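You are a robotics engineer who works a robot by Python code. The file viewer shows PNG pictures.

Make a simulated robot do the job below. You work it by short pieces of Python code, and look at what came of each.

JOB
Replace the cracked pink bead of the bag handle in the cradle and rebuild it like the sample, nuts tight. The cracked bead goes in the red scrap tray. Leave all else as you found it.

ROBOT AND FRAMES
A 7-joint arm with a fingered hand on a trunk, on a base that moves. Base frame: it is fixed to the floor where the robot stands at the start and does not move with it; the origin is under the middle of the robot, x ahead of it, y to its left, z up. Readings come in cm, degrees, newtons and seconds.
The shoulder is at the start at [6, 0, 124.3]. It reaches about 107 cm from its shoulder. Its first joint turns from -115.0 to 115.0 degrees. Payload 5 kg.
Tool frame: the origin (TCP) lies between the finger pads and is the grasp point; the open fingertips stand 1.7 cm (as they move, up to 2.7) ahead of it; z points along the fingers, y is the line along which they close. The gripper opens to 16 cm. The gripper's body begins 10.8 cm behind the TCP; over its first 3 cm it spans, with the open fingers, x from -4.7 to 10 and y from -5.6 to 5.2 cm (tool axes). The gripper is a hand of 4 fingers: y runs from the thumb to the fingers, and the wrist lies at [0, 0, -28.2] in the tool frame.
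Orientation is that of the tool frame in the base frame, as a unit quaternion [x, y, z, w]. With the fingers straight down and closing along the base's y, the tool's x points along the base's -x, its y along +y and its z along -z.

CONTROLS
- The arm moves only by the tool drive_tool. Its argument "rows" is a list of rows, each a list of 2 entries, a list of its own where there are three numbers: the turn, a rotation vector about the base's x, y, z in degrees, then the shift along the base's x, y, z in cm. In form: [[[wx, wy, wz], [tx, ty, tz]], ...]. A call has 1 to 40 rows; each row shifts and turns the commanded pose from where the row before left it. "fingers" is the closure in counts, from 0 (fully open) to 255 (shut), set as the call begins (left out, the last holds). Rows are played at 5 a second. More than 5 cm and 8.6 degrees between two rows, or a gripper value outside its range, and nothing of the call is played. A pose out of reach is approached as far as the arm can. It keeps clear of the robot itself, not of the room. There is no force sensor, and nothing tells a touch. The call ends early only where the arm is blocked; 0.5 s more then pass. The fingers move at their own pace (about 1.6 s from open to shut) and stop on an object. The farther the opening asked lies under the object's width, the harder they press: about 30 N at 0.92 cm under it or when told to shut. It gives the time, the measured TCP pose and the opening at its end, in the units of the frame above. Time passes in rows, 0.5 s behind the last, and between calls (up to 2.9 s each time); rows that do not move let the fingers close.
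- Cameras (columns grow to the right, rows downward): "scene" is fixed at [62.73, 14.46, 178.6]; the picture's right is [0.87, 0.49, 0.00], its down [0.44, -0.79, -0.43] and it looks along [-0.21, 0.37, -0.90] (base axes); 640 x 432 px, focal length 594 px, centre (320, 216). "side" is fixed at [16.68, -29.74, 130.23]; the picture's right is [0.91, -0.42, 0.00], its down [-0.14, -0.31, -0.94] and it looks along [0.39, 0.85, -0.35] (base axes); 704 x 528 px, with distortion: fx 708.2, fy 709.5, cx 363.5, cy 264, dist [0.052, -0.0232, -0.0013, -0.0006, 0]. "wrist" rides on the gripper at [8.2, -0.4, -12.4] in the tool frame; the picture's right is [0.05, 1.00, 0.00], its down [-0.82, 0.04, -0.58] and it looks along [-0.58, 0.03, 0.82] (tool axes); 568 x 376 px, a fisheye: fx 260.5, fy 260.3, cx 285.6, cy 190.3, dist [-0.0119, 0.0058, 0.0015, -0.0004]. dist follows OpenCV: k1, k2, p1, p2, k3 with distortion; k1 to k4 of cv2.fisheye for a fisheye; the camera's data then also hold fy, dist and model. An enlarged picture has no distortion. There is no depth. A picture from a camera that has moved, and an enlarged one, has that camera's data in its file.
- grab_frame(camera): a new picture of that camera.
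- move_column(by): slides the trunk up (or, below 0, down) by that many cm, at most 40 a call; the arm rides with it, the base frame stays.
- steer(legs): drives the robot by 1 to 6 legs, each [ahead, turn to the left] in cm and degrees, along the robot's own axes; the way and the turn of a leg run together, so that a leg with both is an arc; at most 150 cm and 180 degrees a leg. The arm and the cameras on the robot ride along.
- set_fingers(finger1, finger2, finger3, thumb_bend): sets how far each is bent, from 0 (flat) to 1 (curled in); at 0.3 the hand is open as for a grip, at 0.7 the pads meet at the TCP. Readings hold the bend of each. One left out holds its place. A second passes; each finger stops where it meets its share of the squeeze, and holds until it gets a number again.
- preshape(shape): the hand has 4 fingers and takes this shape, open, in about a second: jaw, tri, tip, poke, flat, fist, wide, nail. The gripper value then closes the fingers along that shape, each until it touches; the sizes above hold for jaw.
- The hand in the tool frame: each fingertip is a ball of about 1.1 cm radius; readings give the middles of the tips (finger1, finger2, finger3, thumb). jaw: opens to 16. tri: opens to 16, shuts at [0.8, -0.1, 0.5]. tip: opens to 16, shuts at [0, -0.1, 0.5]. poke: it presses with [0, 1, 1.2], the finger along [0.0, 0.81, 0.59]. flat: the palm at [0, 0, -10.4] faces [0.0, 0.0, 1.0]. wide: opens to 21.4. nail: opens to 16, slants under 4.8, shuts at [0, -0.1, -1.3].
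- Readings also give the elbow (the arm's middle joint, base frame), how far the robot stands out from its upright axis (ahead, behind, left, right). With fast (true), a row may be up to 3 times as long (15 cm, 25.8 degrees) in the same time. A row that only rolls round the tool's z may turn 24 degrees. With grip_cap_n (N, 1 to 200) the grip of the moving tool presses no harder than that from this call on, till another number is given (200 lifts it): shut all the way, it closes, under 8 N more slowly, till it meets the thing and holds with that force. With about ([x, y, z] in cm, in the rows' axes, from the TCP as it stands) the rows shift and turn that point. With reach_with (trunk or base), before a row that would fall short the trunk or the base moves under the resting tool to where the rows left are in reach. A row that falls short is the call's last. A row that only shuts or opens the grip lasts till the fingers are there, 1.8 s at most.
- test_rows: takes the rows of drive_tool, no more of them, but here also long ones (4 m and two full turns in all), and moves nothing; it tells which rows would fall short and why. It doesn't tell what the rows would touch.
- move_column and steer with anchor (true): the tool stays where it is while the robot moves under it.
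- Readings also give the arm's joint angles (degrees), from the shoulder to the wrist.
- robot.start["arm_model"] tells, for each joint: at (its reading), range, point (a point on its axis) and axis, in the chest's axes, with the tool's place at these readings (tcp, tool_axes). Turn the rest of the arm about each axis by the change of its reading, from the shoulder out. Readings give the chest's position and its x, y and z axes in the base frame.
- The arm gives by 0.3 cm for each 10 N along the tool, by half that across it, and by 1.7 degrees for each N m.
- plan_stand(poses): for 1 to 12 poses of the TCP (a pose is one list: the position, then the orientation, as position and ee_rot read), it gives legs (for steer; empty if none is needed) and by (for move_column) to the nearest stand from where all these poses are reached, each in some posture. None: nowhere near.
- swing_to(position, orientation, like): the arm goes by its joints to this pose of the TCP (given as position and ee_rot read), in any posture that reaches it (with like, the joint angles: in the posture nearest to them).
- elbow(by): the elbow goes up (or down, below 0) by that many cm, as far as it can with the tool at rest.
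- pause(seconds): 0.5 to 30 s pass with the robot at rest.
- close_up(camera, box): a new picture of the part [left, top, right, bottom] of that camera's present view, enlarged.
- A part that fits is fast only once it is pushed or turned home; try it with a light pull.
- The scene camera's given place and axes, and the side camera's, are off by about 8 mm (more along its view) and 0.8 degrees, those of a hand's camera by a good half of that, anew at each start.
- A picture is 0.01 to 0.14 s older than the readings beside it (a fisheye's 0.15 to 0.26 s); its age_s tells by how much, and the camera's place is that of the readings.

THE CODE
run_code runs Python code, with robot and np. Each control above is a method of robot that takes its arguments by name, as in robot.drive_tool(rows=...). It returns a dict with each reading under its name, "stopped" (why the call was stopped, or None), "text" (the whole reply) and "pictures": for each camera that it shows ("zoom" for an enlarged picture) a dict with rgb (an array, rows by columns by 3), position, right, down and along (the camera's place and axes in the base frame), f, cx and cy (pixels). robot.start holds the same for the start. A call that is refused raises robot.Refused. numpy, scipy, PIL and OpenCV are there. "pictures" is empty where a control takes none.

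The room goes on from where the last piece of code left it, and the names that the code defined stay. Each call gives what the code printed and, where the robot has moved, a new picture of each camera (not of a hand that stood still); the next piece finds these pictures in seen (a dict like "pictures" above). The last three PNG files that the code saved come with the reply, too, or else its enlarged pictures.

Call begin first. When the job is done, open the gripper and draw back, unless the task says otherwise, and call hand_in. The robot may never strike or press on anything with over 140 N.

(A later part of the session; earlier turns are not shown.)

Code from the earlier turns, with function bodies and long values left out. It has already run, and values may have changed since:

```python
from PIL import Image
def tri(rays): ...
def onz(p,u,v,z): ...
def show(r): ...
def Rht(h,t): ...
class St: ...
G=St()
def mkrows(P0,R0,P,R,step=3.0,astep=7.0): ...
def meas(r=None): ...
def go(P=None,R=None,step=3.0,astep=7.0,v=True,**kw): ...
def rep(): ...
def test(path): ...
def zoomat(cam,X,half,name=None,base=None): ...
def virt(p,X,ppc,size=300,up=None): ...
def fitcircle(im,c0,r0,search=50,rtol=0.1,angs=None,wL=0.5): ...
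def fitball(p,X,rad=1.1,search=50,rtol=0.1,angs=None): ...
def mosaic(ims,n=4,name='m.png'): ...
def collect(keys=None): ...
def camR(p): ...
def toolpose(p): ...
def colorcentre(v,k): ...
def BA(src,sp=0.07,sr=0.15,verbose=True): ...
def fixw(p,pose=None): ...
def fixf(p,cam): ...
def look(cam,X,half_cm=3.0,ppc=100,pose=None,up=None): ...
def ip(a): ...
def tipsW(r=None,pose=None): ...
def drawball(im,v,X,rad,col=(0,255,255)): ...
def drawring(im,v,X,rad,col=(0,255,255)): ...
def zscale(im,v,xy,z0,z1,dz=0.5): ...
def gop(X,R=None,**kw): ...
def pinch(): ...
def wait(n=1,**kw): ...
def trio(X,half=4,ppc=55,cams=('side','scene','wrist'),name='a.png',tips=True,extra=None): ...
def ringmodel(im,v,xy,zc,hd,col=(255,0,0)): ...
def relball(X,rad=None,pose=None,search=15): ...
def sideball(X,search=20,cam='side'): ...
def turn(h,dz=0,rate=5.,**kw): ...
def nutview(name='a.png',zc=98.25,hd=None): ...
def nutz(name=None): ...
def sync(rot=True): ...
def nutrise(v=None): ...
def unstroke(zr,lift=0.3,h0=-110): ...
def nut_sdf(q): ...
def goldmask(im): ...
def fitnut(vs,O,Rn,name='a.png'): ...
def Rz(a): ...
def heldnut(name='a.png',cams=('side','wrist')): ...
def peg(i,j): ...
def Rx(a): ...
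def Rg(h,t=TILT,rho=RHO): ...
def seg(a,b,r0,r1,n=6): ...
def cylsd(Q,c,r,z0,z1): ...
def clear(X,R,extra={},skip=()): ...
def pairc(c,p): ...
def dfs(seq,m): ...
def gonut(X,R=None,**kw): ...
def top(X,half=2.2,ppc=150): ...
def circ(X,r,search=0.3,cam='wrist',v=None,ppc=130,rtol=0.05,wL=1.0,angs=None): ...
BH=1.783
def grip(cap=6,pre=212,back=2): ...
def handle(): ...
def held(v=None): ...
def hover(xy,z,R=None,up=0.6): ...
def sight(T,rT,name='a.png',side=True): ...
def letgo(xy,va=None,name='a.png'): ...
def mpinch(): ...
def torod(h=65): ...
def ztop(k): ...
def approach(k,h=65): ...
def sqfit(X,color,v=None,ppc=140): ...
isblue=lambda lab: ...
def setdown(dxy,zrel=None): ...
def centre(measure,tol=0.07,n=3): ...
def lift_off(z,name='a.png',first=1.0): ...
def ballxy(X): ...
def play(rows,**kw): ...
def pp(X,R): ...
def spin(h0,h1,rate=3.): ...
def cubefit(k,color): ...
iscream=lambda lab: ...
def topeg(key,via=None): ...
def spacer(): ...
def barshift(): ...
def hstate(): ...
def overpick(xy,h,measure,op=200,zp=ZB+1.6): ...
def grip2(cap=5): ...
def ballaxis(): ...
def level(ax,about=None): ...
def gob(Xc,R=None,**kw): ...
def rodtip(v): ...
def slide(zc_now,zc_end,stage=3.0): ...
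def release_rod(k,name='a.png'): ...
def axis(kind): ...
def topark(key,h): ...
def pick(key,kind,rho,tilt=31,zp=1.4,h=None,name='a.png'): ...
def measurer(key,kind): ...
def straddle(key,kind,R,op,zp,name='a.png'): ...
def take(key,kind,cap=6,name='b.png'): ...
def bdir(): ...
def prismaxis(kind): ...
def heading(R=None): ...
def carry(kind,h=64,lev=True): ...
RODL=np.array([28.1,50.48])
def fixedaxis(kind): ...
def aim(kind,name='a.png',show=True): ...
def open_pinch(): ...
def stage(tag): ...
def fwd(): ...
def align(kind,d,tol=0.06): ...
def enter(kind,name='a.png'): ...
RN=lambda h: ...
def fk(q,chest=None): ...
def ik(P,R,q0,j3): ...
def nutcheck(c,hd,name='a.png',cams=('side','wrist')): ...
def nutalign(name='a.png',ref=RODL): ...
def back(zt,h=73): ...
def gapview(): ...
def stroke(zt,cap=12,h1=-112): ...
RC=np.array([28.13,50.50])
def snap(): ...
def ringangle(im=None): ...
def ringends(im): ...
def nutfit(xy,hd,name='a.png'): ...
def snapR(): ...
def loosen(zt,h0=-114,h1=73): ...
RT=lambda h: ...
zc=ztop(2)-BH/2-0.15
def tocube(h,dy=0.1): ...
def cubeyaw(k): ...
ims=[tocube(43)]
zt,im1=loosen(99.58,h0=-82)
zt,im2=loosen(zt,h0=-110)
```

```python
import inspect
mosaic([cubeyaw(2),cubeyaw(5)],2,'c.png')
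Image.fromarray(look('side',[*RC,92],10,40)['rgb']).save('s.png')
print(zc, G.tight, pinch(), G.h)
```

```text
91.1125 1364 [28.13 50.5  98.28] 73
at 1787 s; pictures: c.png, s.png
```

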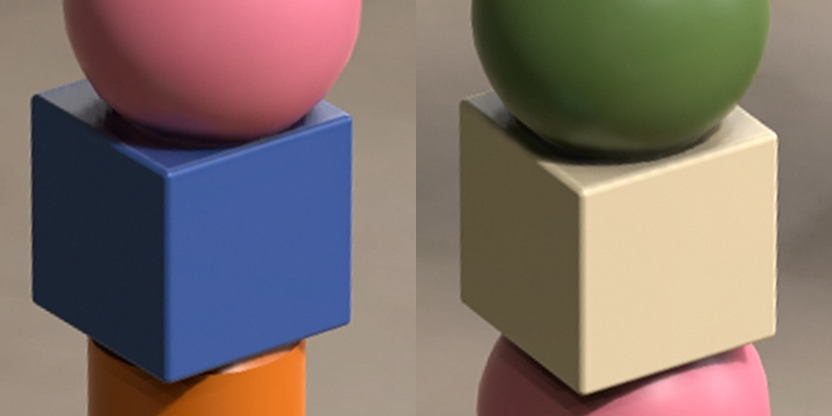

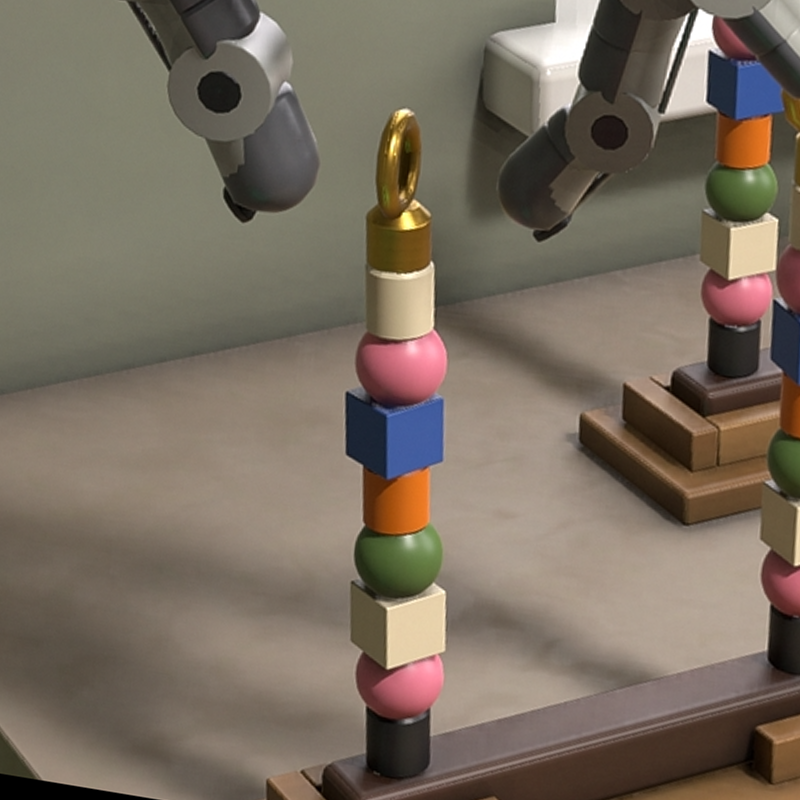

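```python
im=tocube(28)
mosaic([im,look('side',[*RC,zc],3,70)['rgb']],2,'a.png')
```

```text
t 1789.4 P [28.14 50.32 98.73] err [-0.06 -0.05 -0.02] rerr [-0.06 -0.25 -0.46] w 4.36 tips [0.01, 3.31, 0.65] [-0.02, -3.57, 0.32] q [-21.5, 74.9, 63.5, 100.9, 121.6, -73.0, 18.8]
at cube [-0.1  -0.02 -0.11]
at 1795 s; pictures: scene, wrist, side, a.png
```

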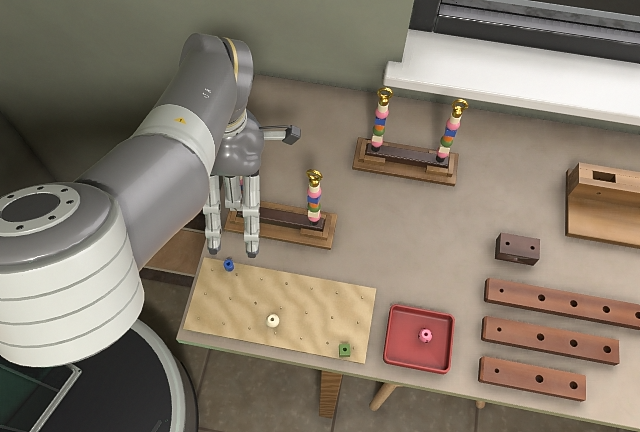

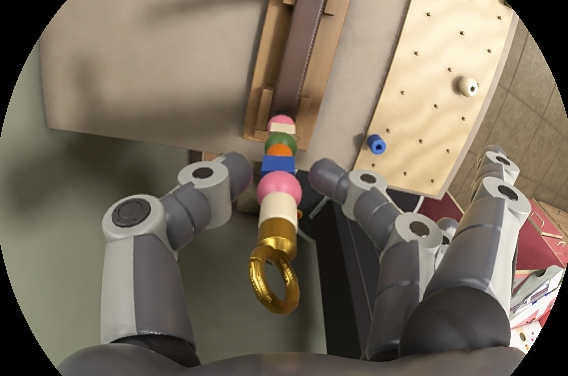

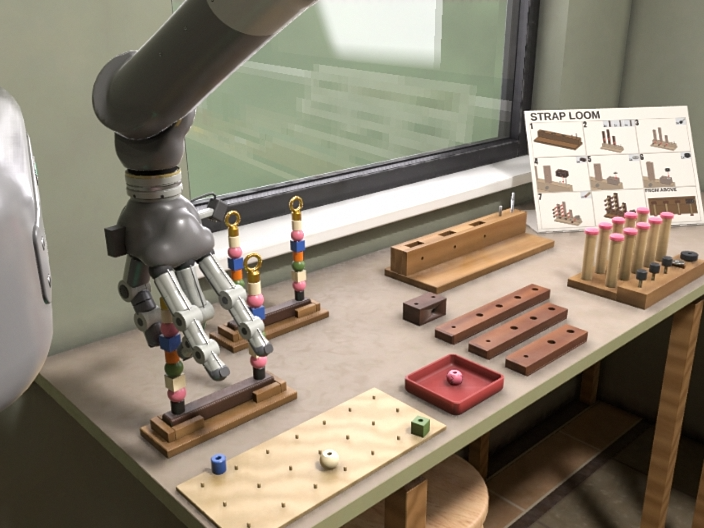

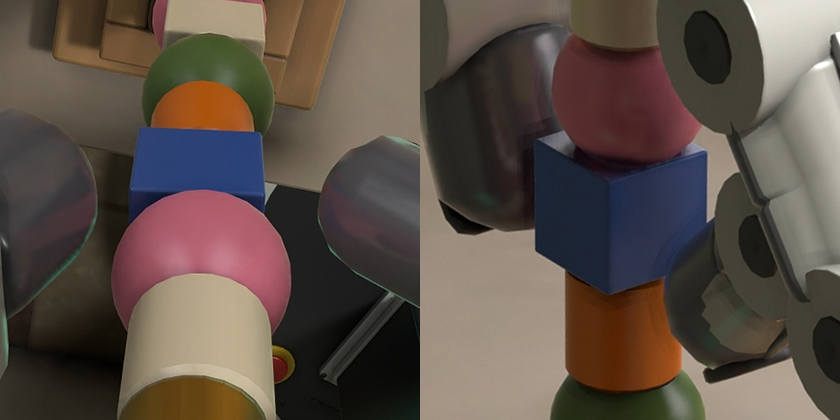

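```python
wait(3,fingers=255,grip_cap_n=10)
turn(62,rate=3)
wait(2,fingers=182)
gop([*RC,98.2],step=0.7)
mosaic([cubeyaw(2),cubeyaw(5)],2,'c.png')
print(hstate())
```

```text
t 1799.9 P [28.05 50.42 91.55] err [-0.17 -0.1   0.06] rerr [-0.26 -0.02  0.1 ] w 1.15 tips [-0.01, 1.27, 0.51] [0.06, -1.72, 0.29] q [-21.7, 85.0, 63.2, 97.3, 112.6, -74.3, -13.9]
t 1804.3 P [28.1  50.29 98.71] err [-0.16 -0.14  0.04] rerr [-0.1  -0.06  0.01] w 4.55 tips [0.03, 3.35, 0.6] [0.01, -3.61, 0.43] q [-19.8, 78.6, 67.2, 100.8, 119.7, -77.8, -13.4]
(array([-0.04, -0.01,  0.61]), array([0.  , 0.03, 0.98]))
at 1804 s; pictures: scene, wrist, side, c.png
```

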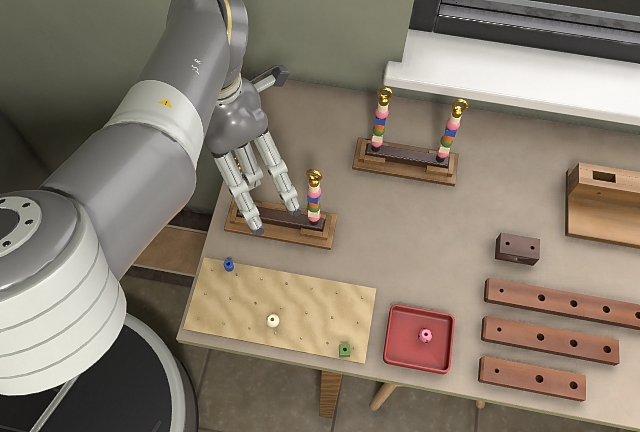

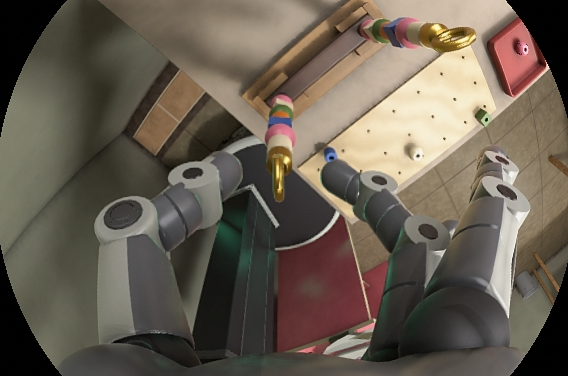

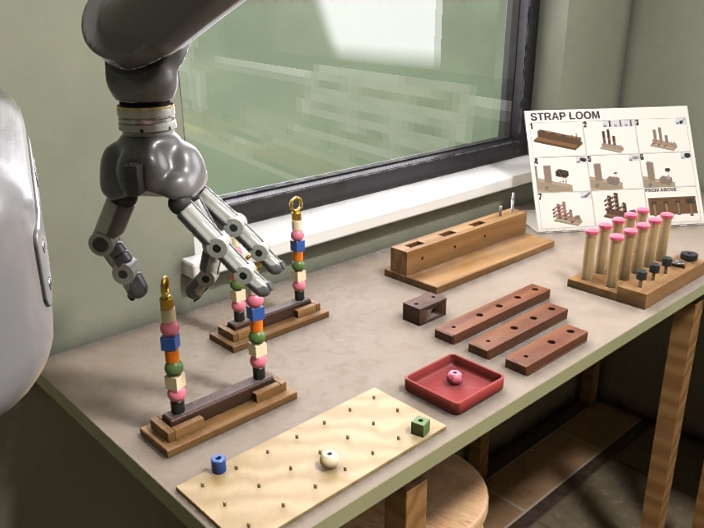

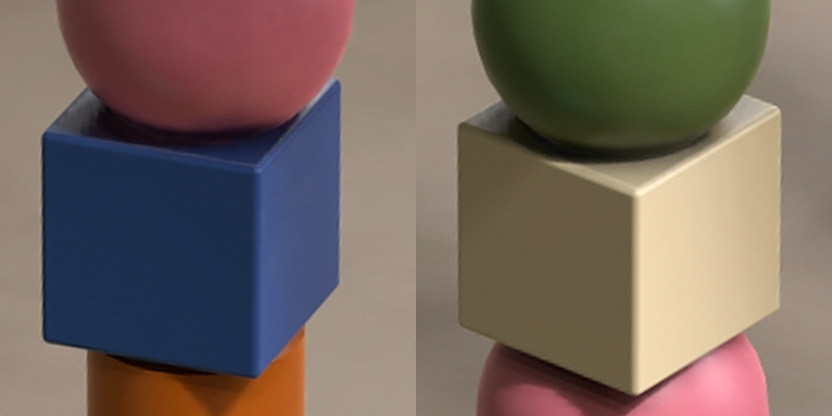

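```python
im=tocube(61)
wait(3,fingers=255,grip_cap_n=10)
ims=[cubeyaw(5)]
for h in (45,30,20):
    turn(h,rate=3); ims.append(cubeyaw(5))
mosaic(ims,4,'c.png')
```

```text
t 1805.5 P [28.08 50.34 98.71] err [-0.18 -0.09  0.04] rerr [-0.2  -0.12  0.18] w 4.55 tips [0.03, 3.35, 0.6] [0.01, -3.61, 0.43] q [-19.9, 78.4, 67.1, 100.7, 119.9, -77.7, -12.7]
at cube [-0.09  0.2  -0.03]
t 1814.8 P [28.18 50.45 91.58] err [ 0.03  0.01 -0.  ] rerr [0.21 0.09 0.28] w 1.16 tips [-0.02, 1.26, 0.51] [-0.02, -1.55, 0.3] q [-22.5, 82.8, 61.0, 97.7, 113.5, -70.9, 1.6]
t 1816.1 P [28.13 50.5  91.55] err [ 0.01  0.08 -0.03] rerr [-0.08 -0.14  0.27] w 1.17 tips [-0.02, 1.26, 0.51] [-0.02, -1.55, 0.3] q [-23.6, 81.1, 59.4, 97.6, 114.7, -69.0, 15.8]
t 1817.2 P [28.01 50.58 91.65] err [-0.08  0.17  0.07] rerr [-0.09 -0.13  0.39] w 1.19 tips [-0.06, 1.48, 0.43] [-0.02, -1.55, 0.3] q [-24.6, 79.6, 57.8, 97.7, 115.6, -67.1, 25.1]
at 1817 s; pictures: scene, wrist, side, c.png
```

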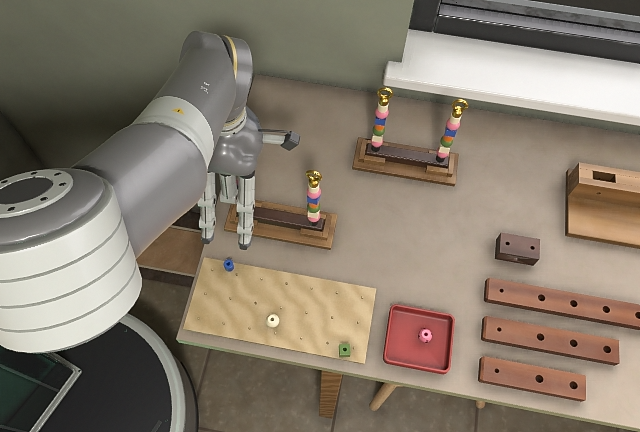

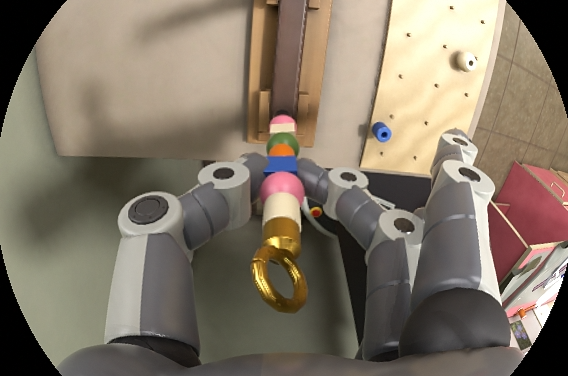

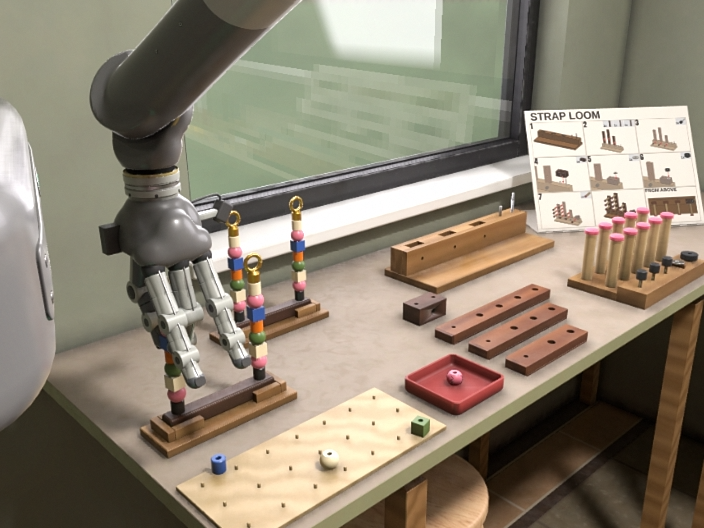

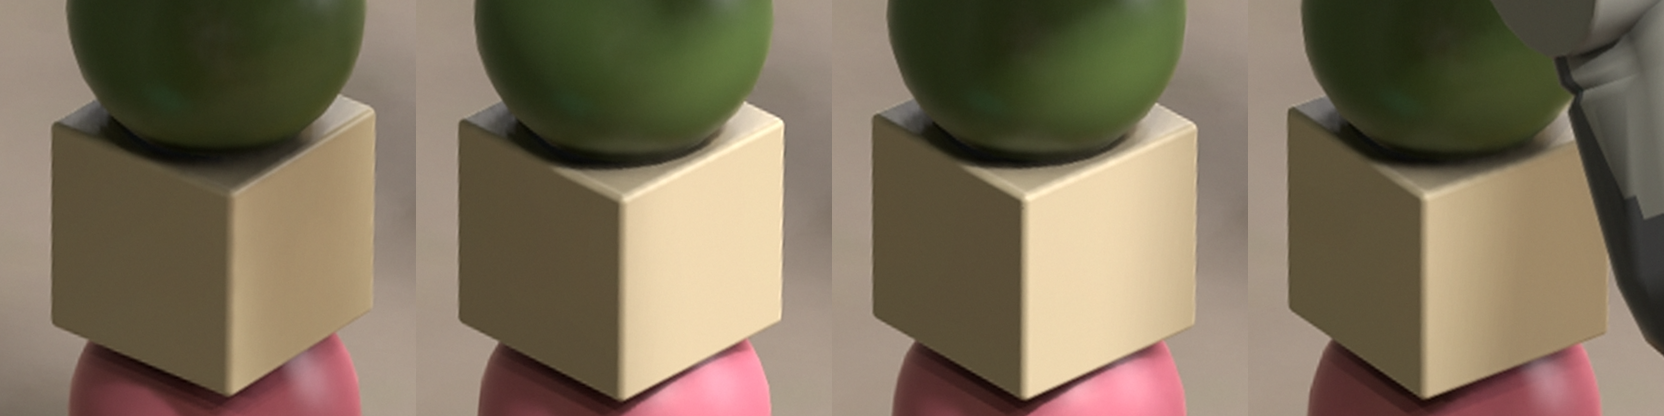

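```python
turn(2,rate=3); ims=[cubeyaw(5)]
go(G.P+[0,0,0.12]); wait(1)
for h in (20,35):
    turn(h,rate=3); ims.append(cubeyaw(5))
ims.append(look('side',[*RC,89.5],1.6,130)['rgb'])
mosaic(ims,4,'c.png'); print(hstate())
```

```text
t 1819.0 P [27.96 50.5  91.55] err [-0.09  0.1  -0.03] rerr [0.34 0.46 0.29] w 1.14 tips [-0.06, 1.48, 0.43] [-0.02, -1.55, 0.3] q [-25.6, 78.6, 55.7, 97.4, 116.4, -64.0, 41.6]
t 1819.5 P [28.   50.45 91.59] err [-0.05  0.05 -0.11] rerr [0.22 0.46 0.41] w 1.14 tips [-0.06, 1.48, 0.43] [-0.02, -1.55, 0.3] q [-25.5, 78.5, 55.7, 97.4, 116.4, -64.1, 41.5]
t 1821.3 P [28.11 50.39 91.7 ] err [ 0.02 -0.02 -0.  ] rerr [ 0.02 -0.11  0.15] w 1.14 tips [-0.06, 1.48, 0.43] [-0.02, -1.55, 0.3] q [-24.5, 79.6, 57.9, 97.8, 115.4, -67.1, 25.5]
t 1822.6 P [28.11 50.4  91.65] err [-0.02 -0.03 -0.05] rerr [0.   0.   0.17] w 1.14 tips [-0.06, 1.48, 0.43] [-0.02, -1.55, 0.3] q [-23.3, 82.2, 60.0, 97.4, 114.0, -70.0, 11.4]
(array([-0.03, -0.02,  0.62]), array([0.03, 0.  , 0.98]))
at 1823 s; pictures: scene, wrist, side, c.png
```

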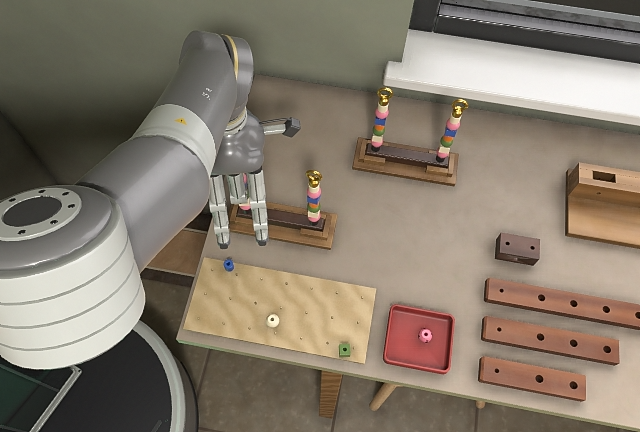

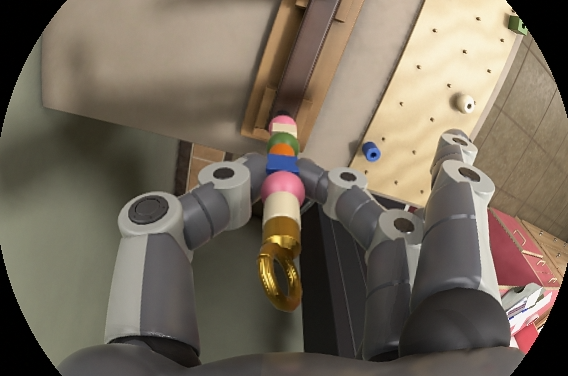

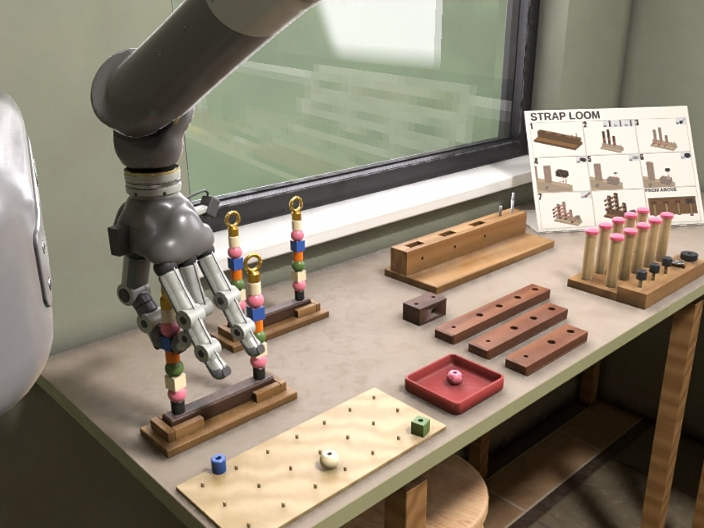

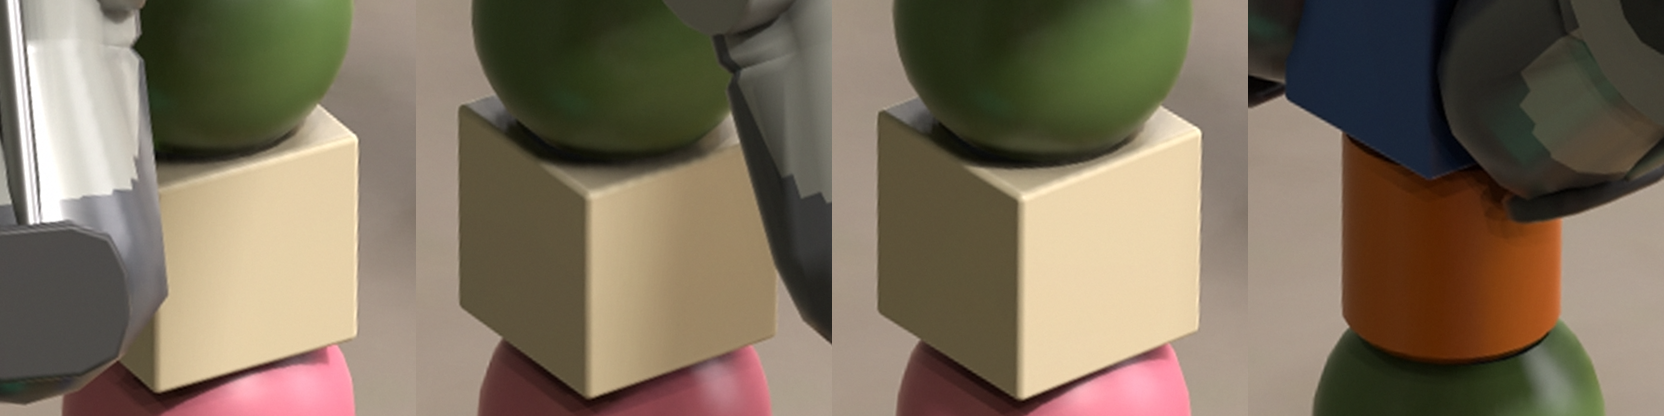

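```python
turn(5,rate=3); ims=[cubeyaw(5)]
go(G.P+[0,0,0.15]); wait(1)
for h in (22,40):
    turn(h,rate=3); ims.append(cubeyaw(5))
ims.append(look('side',[*RC,89.5],1.6,130)['rgb'])
mosaic(ims,4,'c.png'); print(hstate())
```

```text
t 1824.8 P [28.07 50.47 91.68] err [ 0.01  0.07 -0.02] rerr [ 0.   -0.    0.39] w 1.14 tips [0.0, 1.32, 0.49] [-0.02, -1.55, 0.3] q [-25.4, 78.7, 56.2, 97.6, 116.1, -64.8, 39.2]
t 1825.1 P [28.06 50.47 91.7 ] err [ 0.    0.07 -0.15] rerr [ 0.   -0.    0.39] w 1.14 tips [0.02, 1.4, 0.55] [-0.02, -1.55, 0.3] q [-25.4, 78.7, 56.2, 97.6, 116.2, -64.9, 39.1]
t 1827.0 P [28.18 50.42 91.86] err [0.08 0.01 0.01] rerr [-0.13  0.09  0.37] w 1.14 tips [0.02, 1.25, 0.53] [-0.02, -1.55, 0.3] q [-24.0, 80.0, 58.6, 97.7, 115.8, -68.1, 23.0]
t 1828.4 P [28.04 50.52 91.83] err [-0.1   0.09 -0.02] rerr [-0.08  0.22 -0.01] w 1.03 tips [0.02, 1.37, 0.51] [-0.02, -1.55, 0.3] q [-22.8, 82.8, 60.7, 97.3, 113.9, -70.7, 6.4]
(array([-0.  ,  0.  ,  0.59]), array([0.09, 0.  , 0.96]))
at 1828 s; pictures: scene, wrist, side, c.png
```

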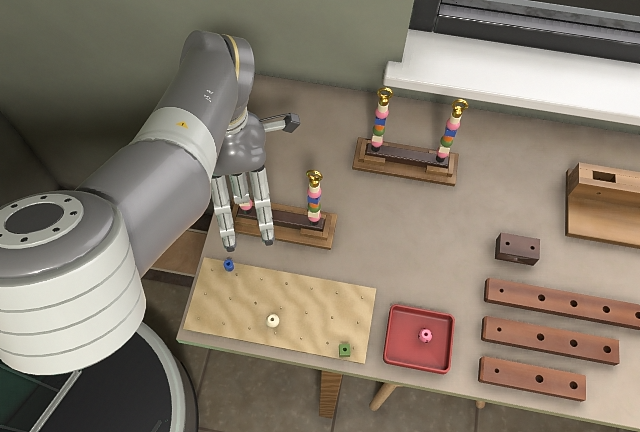

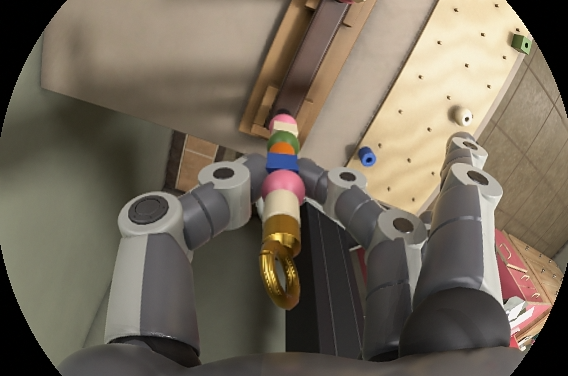

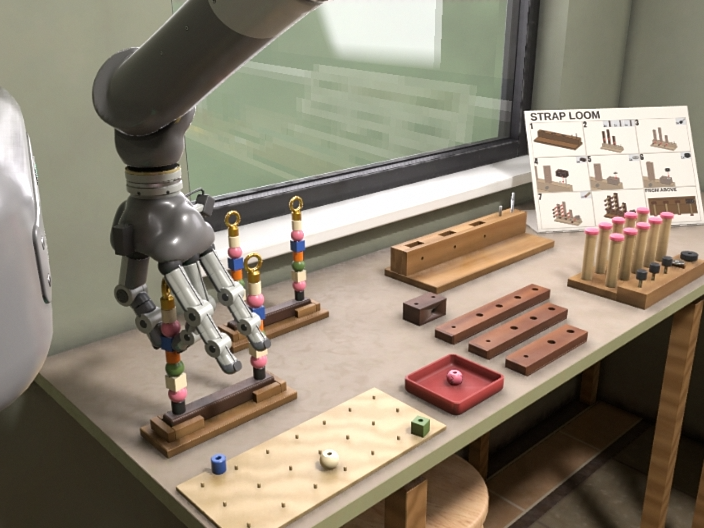

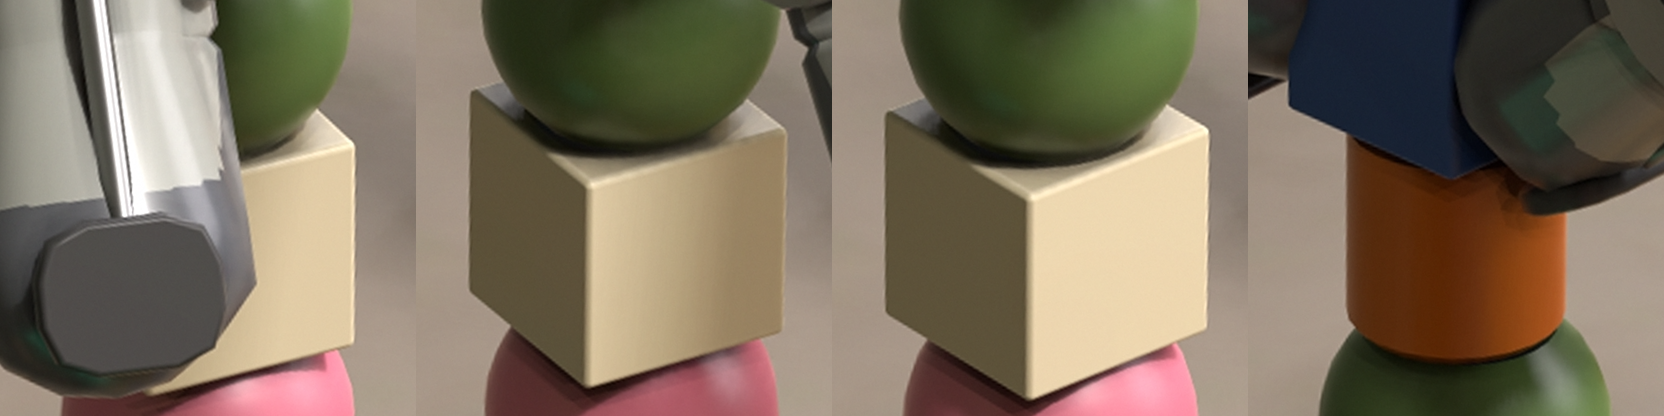

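```python
go(G.P+[0,0,-0.27]); wait(1)
turn(62,rate=3)
wait(2,fingers=182)
sync(); gop([*RC,98.2],Rht(G.h,0),step=0.7)
mosaic([cubeyaw(2),cubeyaw(5)],2,'c.png')
print(hstate(), nutrise())
nutcheck(np.r_[RC,98.25],66)
```

```text
t 1829.0 P [28.09 50.43 91.64] err [-0.05 -0.    0.06] rerr [-0.08  0.22 -0.12] w 1.02 tips [0.06, 1.24, 0.45] [-0.02, -1.55, 0.3] q [-22.9, 83.0, 60.5, 97.2, 113.7, -70.5, 6.5]
t 1831.7 P [28.09 50.53 91.66] err [-0.08  0.05  0.08] rerr [-0.06  0.1   0.1 ] w 1.04 tips [0.06, 1.24, 0.45] [-0.02, -1.55, 0.3] q [-21.8, 84.8, 62.8, 97.0, 112.9, -73.5, -14.6]
t 1836.2 P [28.28 50.65 98.64] err [ 0.02  0.22 -0.03] rerr [0.04 0.16 0.01] w 4.52 tips [-0.04, 3.33, 0.71] [0.02, -3.39, 0.4] q [-20.0, 78.6, 66.7, 100.3, 119.8, -77.0, -14.2]
(array([ 0.  , -0.  ,  0.58]), array([0.06, 0.03, 0.98])) (np.float64(99.645512132778), {'rgb': array([[[124, 121, 112],
        [123, 120, 112],
        [123, 121, 112],
        ...,
        [183, 178, 167],
        [183, 177, 167],
        [186, 179, 170]],

       [[124, 121, 113],
        [123, 120, 112],
        [123, 120, 112],
        ...,
        [179, 174, 163],
        [180, 174, 164],
        [183, 176, 167]],

       [[124, 122, 113],
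        [123, 121, 112],
        [122, 120, 112],
        ...,
        [176, 171, 160],
        [178, 172, 162],
        [180, 173, 164]],

       ...,

       [[105, 104,  90],
        [105, 103,  89],
        [105, 104,  89],
        ...,
        [138, 124, 111],
        [139, 124, 112],
        [140, 125, 113]],

       [[104, 104,  90],
        [105, 104,  90],
        [105, 103,  89],
        ...,
        [139, 124, 111],
        [139, 125, 112],
        [139, 125, 112]],

       [[104, 104,  90],
        [106, 104,  90],
        [107, 104,  91],
        ...,
        [139, 124, 112],
        [139, 124, 112],
        [138, 123, 111]]], shape=(704, 704, 3), dtype=uint8), 'position': array([ 16.91, -29.57, 130.23]), 'right': array([ 0.99, -0.14,  0.  ]), 'down': array([-0.05, -0.37, -0.93]), 'along': array([ 0.13,  0.92, -0.37]), 'f': np.float64(9588.533220275158), 'cx': 351.5, 'cy': 351.5})
at 1836 s; pictures: scene, wrist, side, c.png, a.png
```

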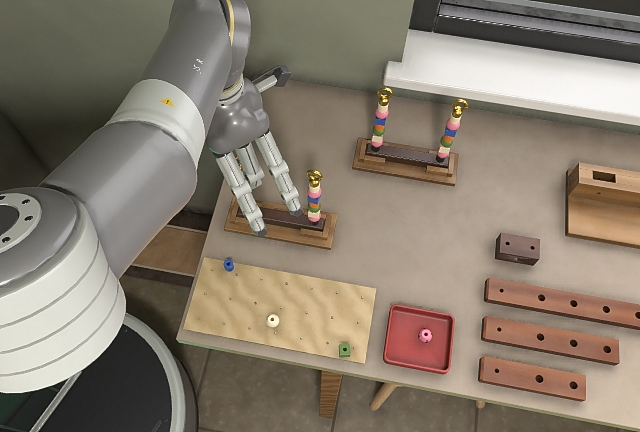

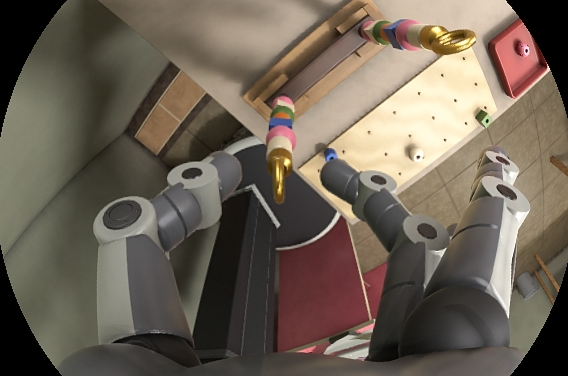

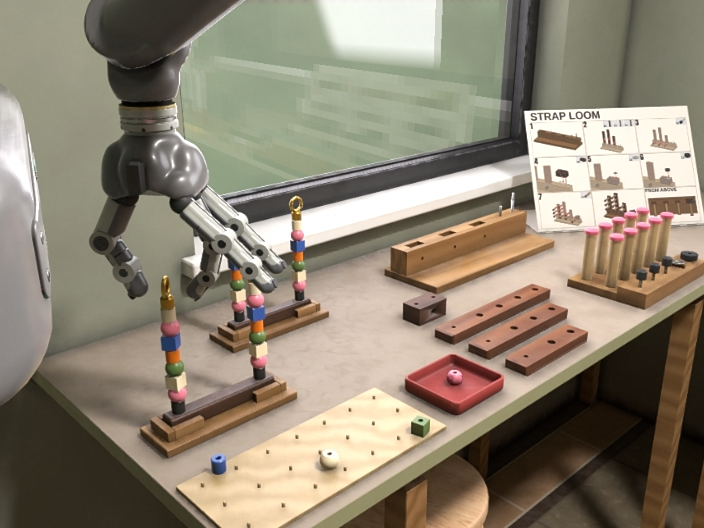

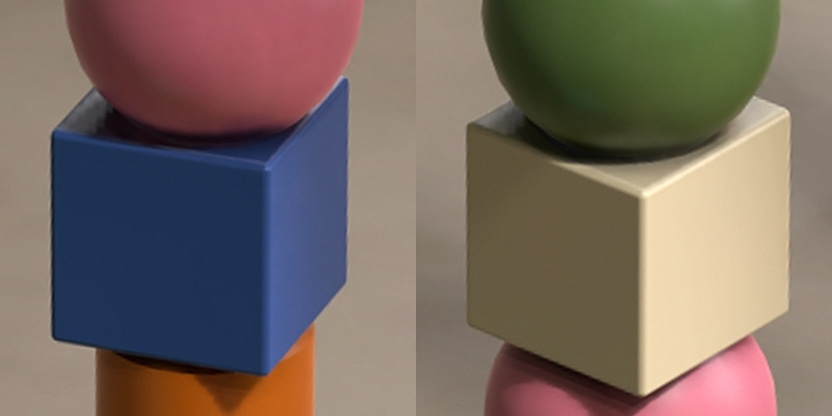

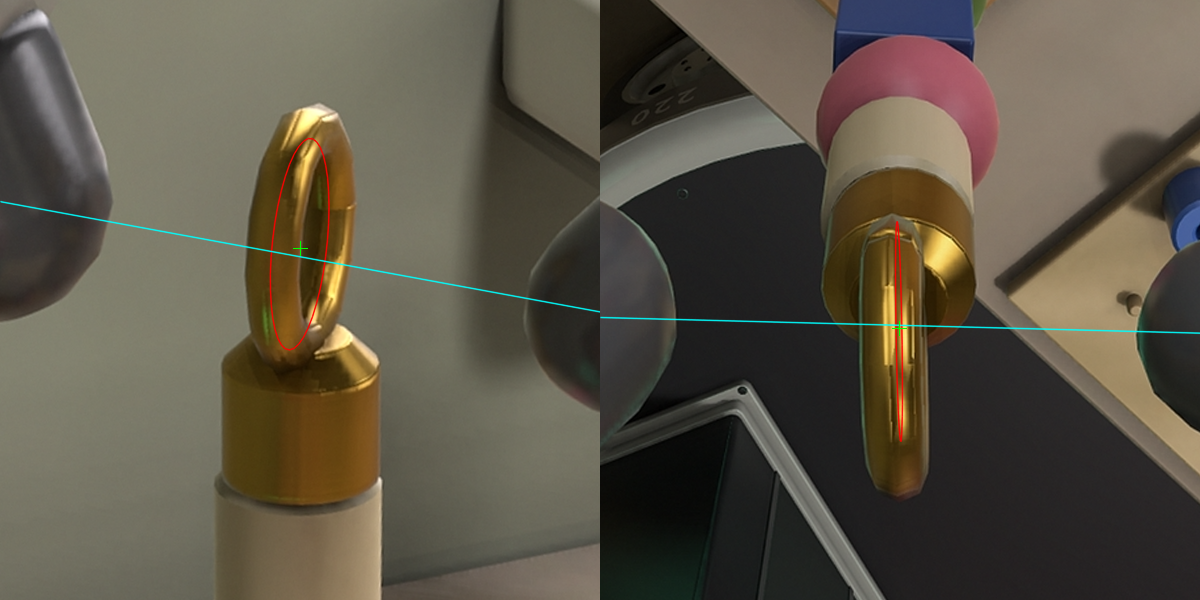

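```python
turn(67); G.tight=0
zt,im=stroke(zt,cap=14,h1=-110)
Image.fromarray(im).save('a.png')
mosaic([cubeyaw(2),cubeyaw(5)],2,'c.png')
nutcheck(np.r_[RC,zt-1.39],70,name='b.png')
```

```text
t 1836.9 P [28.26 50.67 98.62] err [-0.01  0.23 -0.05] rerr [-0.06  0.1   0.41] w 4.52 tips [-0.04, 3.33, 0.71] [0.02, -3.39, 0.4] q [-19.6, 79.1, 67.8, 100.4, 119.9, -78.5, -19.0]
t 1846.7 P [27.83 50.6  98.75] err [-0.16  0.05 -0.03] rerr [ 0.16 -0.03 -0.11] w 0.0 tips [-0.01, 0.82, 0.71] [-0.01, -1.24, 0.36] q [-39.7, 55.8, 34.9, 100.7, 143.8, -45.7, 133.8]
turned 177 ring top 99.597 (array([ 0.07, -0.03,  0.6 ]), array([0.12, 0.  , 0.98]))
t 1853.5 P [28.23 50.55 98.9 ] err [-0.04  0.1   0.12] rerr [-0.13  0.19  0.18] w 4.35 tips [-0.01, 3.32, 0.71] [0.04, -3.48, 0.45] q [-19.3, 79.7, 68.6, 100.4, 119.8, -79.7, -23.5]
at 1855 s; pictures: scene, wrist, side, a.png, c.png, b.png
```

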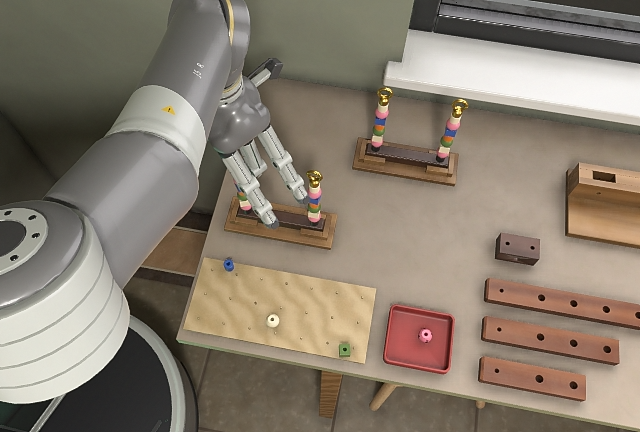

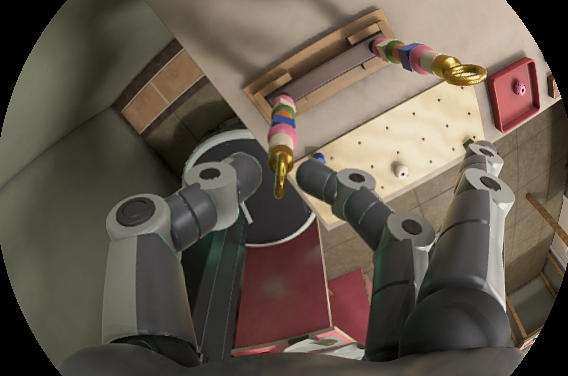

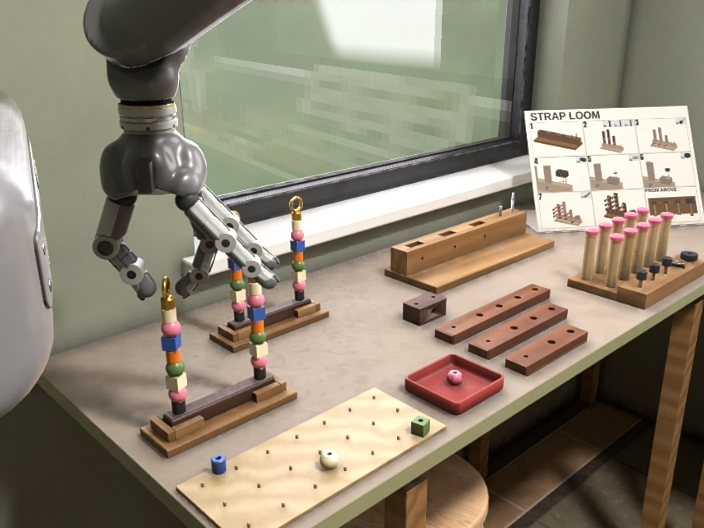

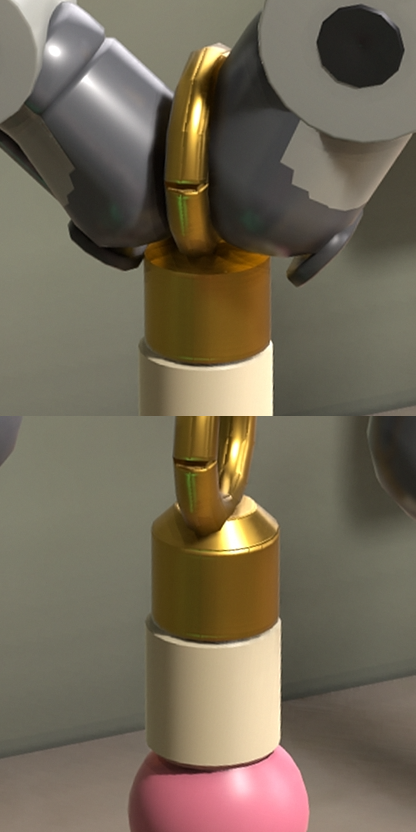

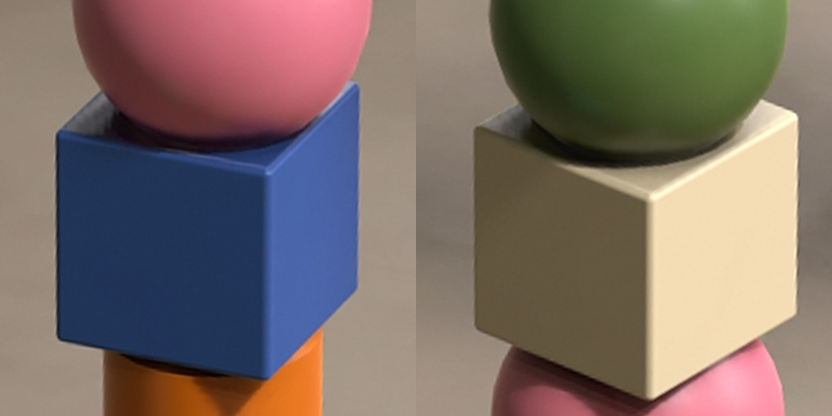

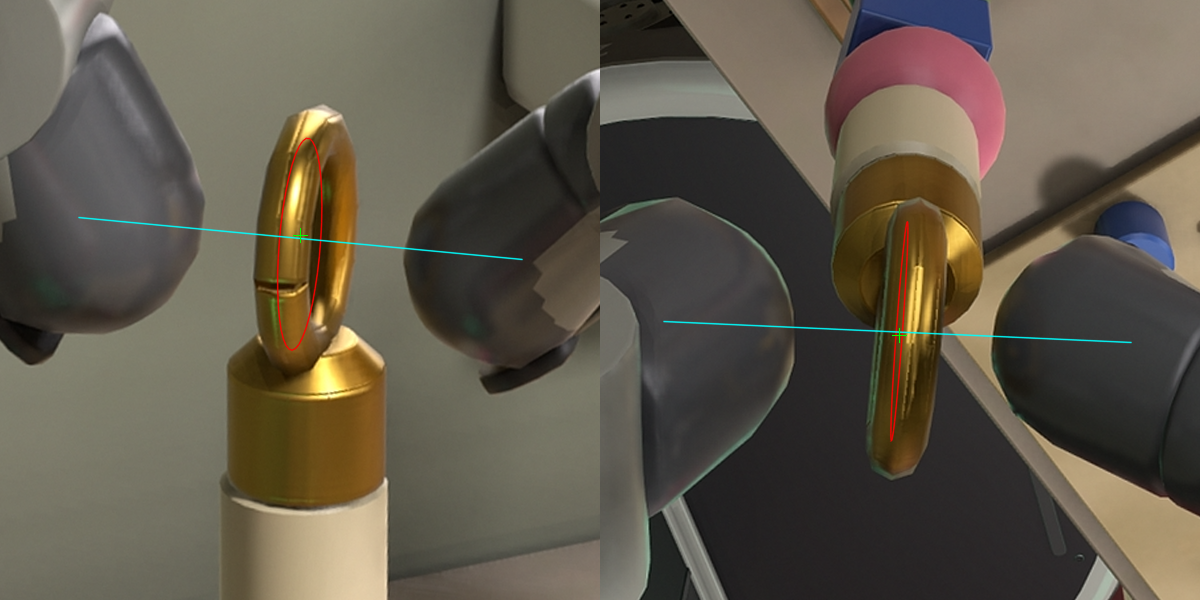

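```python
turn(70)
zt,im=stroke(zt,cap=18,h1=-110)
Image.fromarray(im).save('a.png')
mosaic([cubeyaw(2),cubeyaw(5)],2,'c.png')
nutcheck(np.r_[RC,zt-1.39],72,name='b.png')
```

```text
t 1855.8 P [28.19 50.45 98.66] err [-0.08  0.   -0.11] rerr [-0.2   0.28  0.05] w 2.46 tips [0.04, 2.38, 0.62] [0.0, -2.51, 0.42] q [-19.4, 79.5, 68.2, 100.5, 119.8, -79.0, -21.5]
t 1865.6 P [27.85 50.6  98.61] err [-0.14  0.05 -0.12] rerr [0.12 0.23 0.37] w 0.0 tips [-0.03, 0.84, 0.72] [0.07, -1.05, 0.35] q [-39.0, 56.3, 35.8, 100.6, 143.2, -46.3, 133.8]
turned 357 ring top 99.578 (array([ 0.01, -0.04,  0.61]), array([0.04, 0.01, 0.98]))
t 1872.0 P [28.23 50.5  98.64] err [-0.04  0.05 -0.09] rerr [-0.03 -0.16  0.43] w 4.35 tips [0.0, 3.33, 0.57] [0.01, -3.46, 0.36] q [-19.2, 80.5, 68.9, 100.6, 118.9, -80.2, -22.8]
at 1874 s; pictures: scene, wrist, side, a.png, c.png, b.png
```

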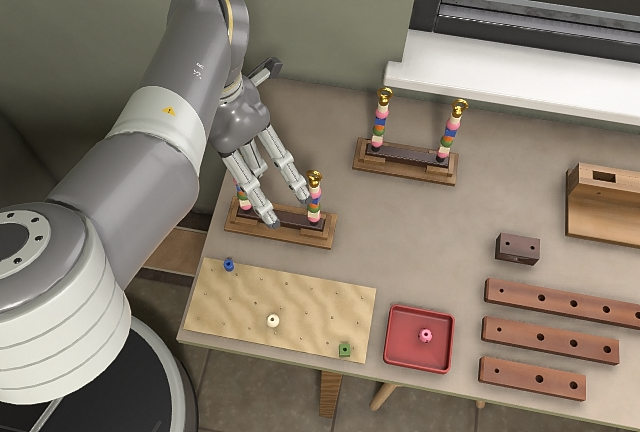

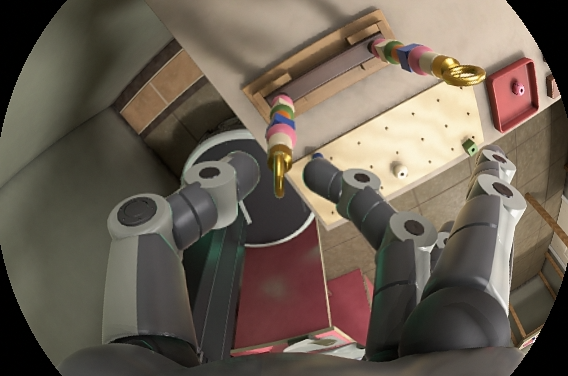

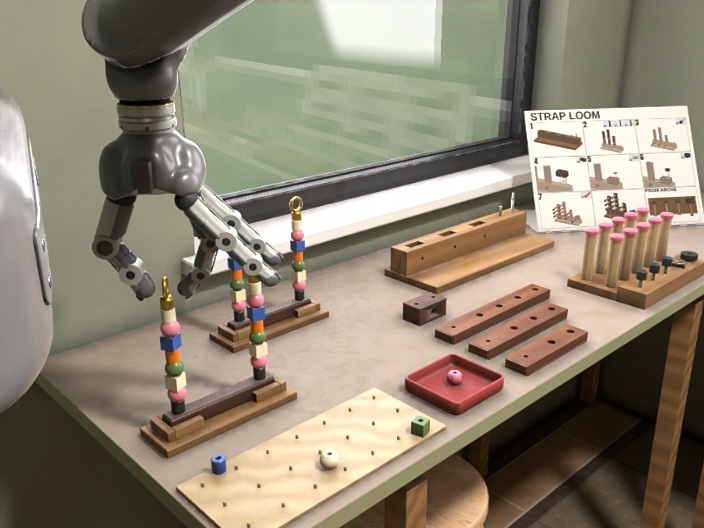

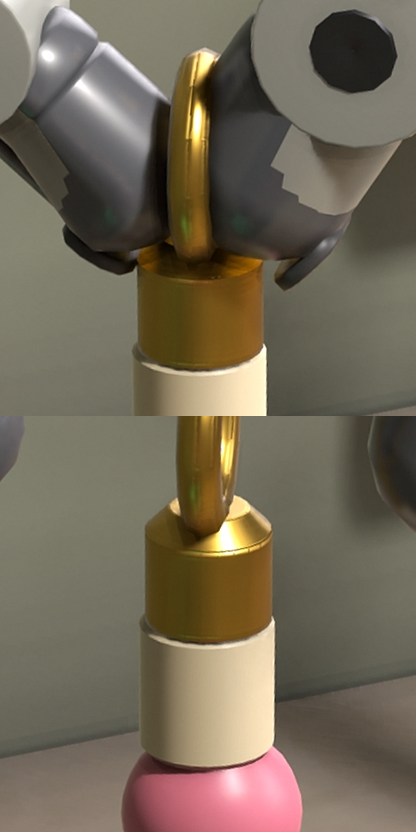

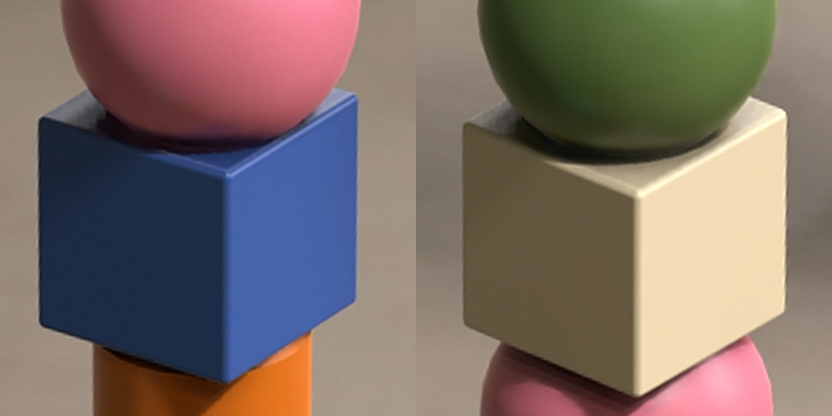

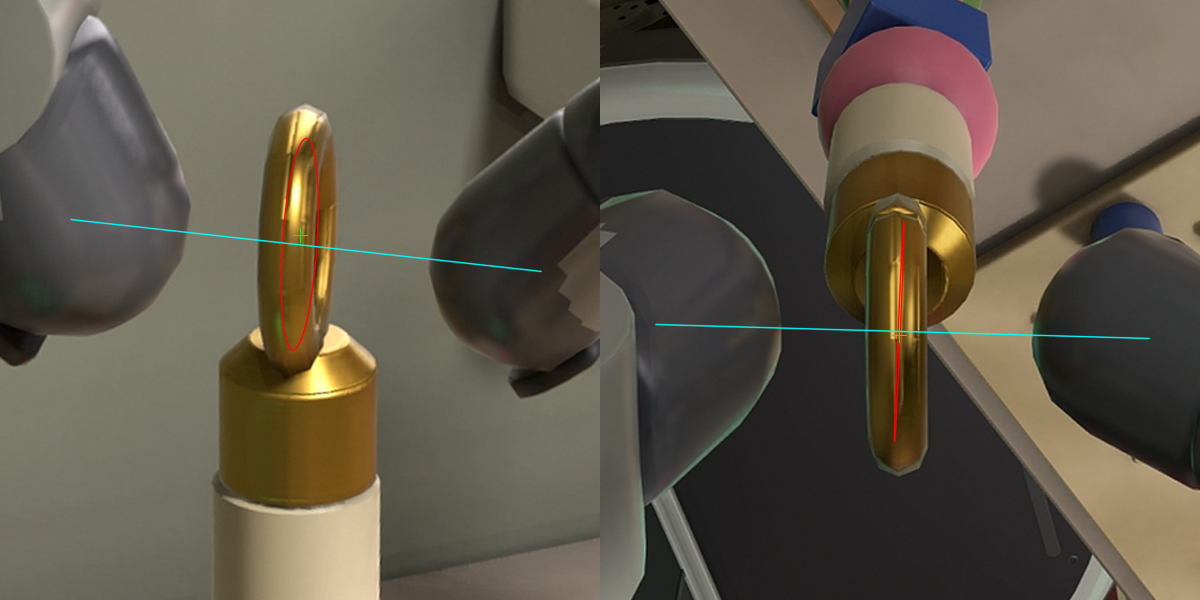

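```python
im=tocube(47)
wait(3,fingers=255,grip_cap_n=12)
ims=[cubeyaw(5)]
for h in (25,-22):
    turn(h,rate=3); ims.append(cubeyaw(5))
ims.append(top([*RC,ztop(5)],1.6,130)['rgb'])
mosaic(ims,4,'c.png'); print(hstate())
```

```text
t 1876.4 P [28.2  50.35 98.69] err [-0.04 -0.05 -0.06] rerr [-0.05  0.11  0.03] w 4.63 tips [0.01, 3.3, 0.7] [0.0, -3.64, 0.42] q [-20.5, 77.1, 65.4, 100.6, 120.6, -75.5, 0.3]
at cube [-0.21  0.08  0.01]
t 1886.2 P [27.92 50.53 91.66] err [-0.2   0.1  -0.05] rerr [-0.16  0.2  -0.04] w 0.78 tips [0.04, 1.39, 0.62] [-0.04, -1.6, 0.39] q [-24.3, 80.1, 58.4, 97.5, 116.0, -67.8, 20.3]
t 1890.1 P [27.72 50.37 91.65] err [-0.28 -0.06 -0.06] rerr [ 0.2  -0.16 -0.01] w 0.62 tips [0.04, 1.39, 0.62] [0.03, -1.49, 0.44] q [-28.3, 74.3, 51.6, 98.2, 119.4, -59.4, 64.1]
(array([ 0.15, -0.04,  0.6 ]), array([0.14, 0.05, 0.98]))
at 1892 s; pictures: scene, wrist, side, c.png
```

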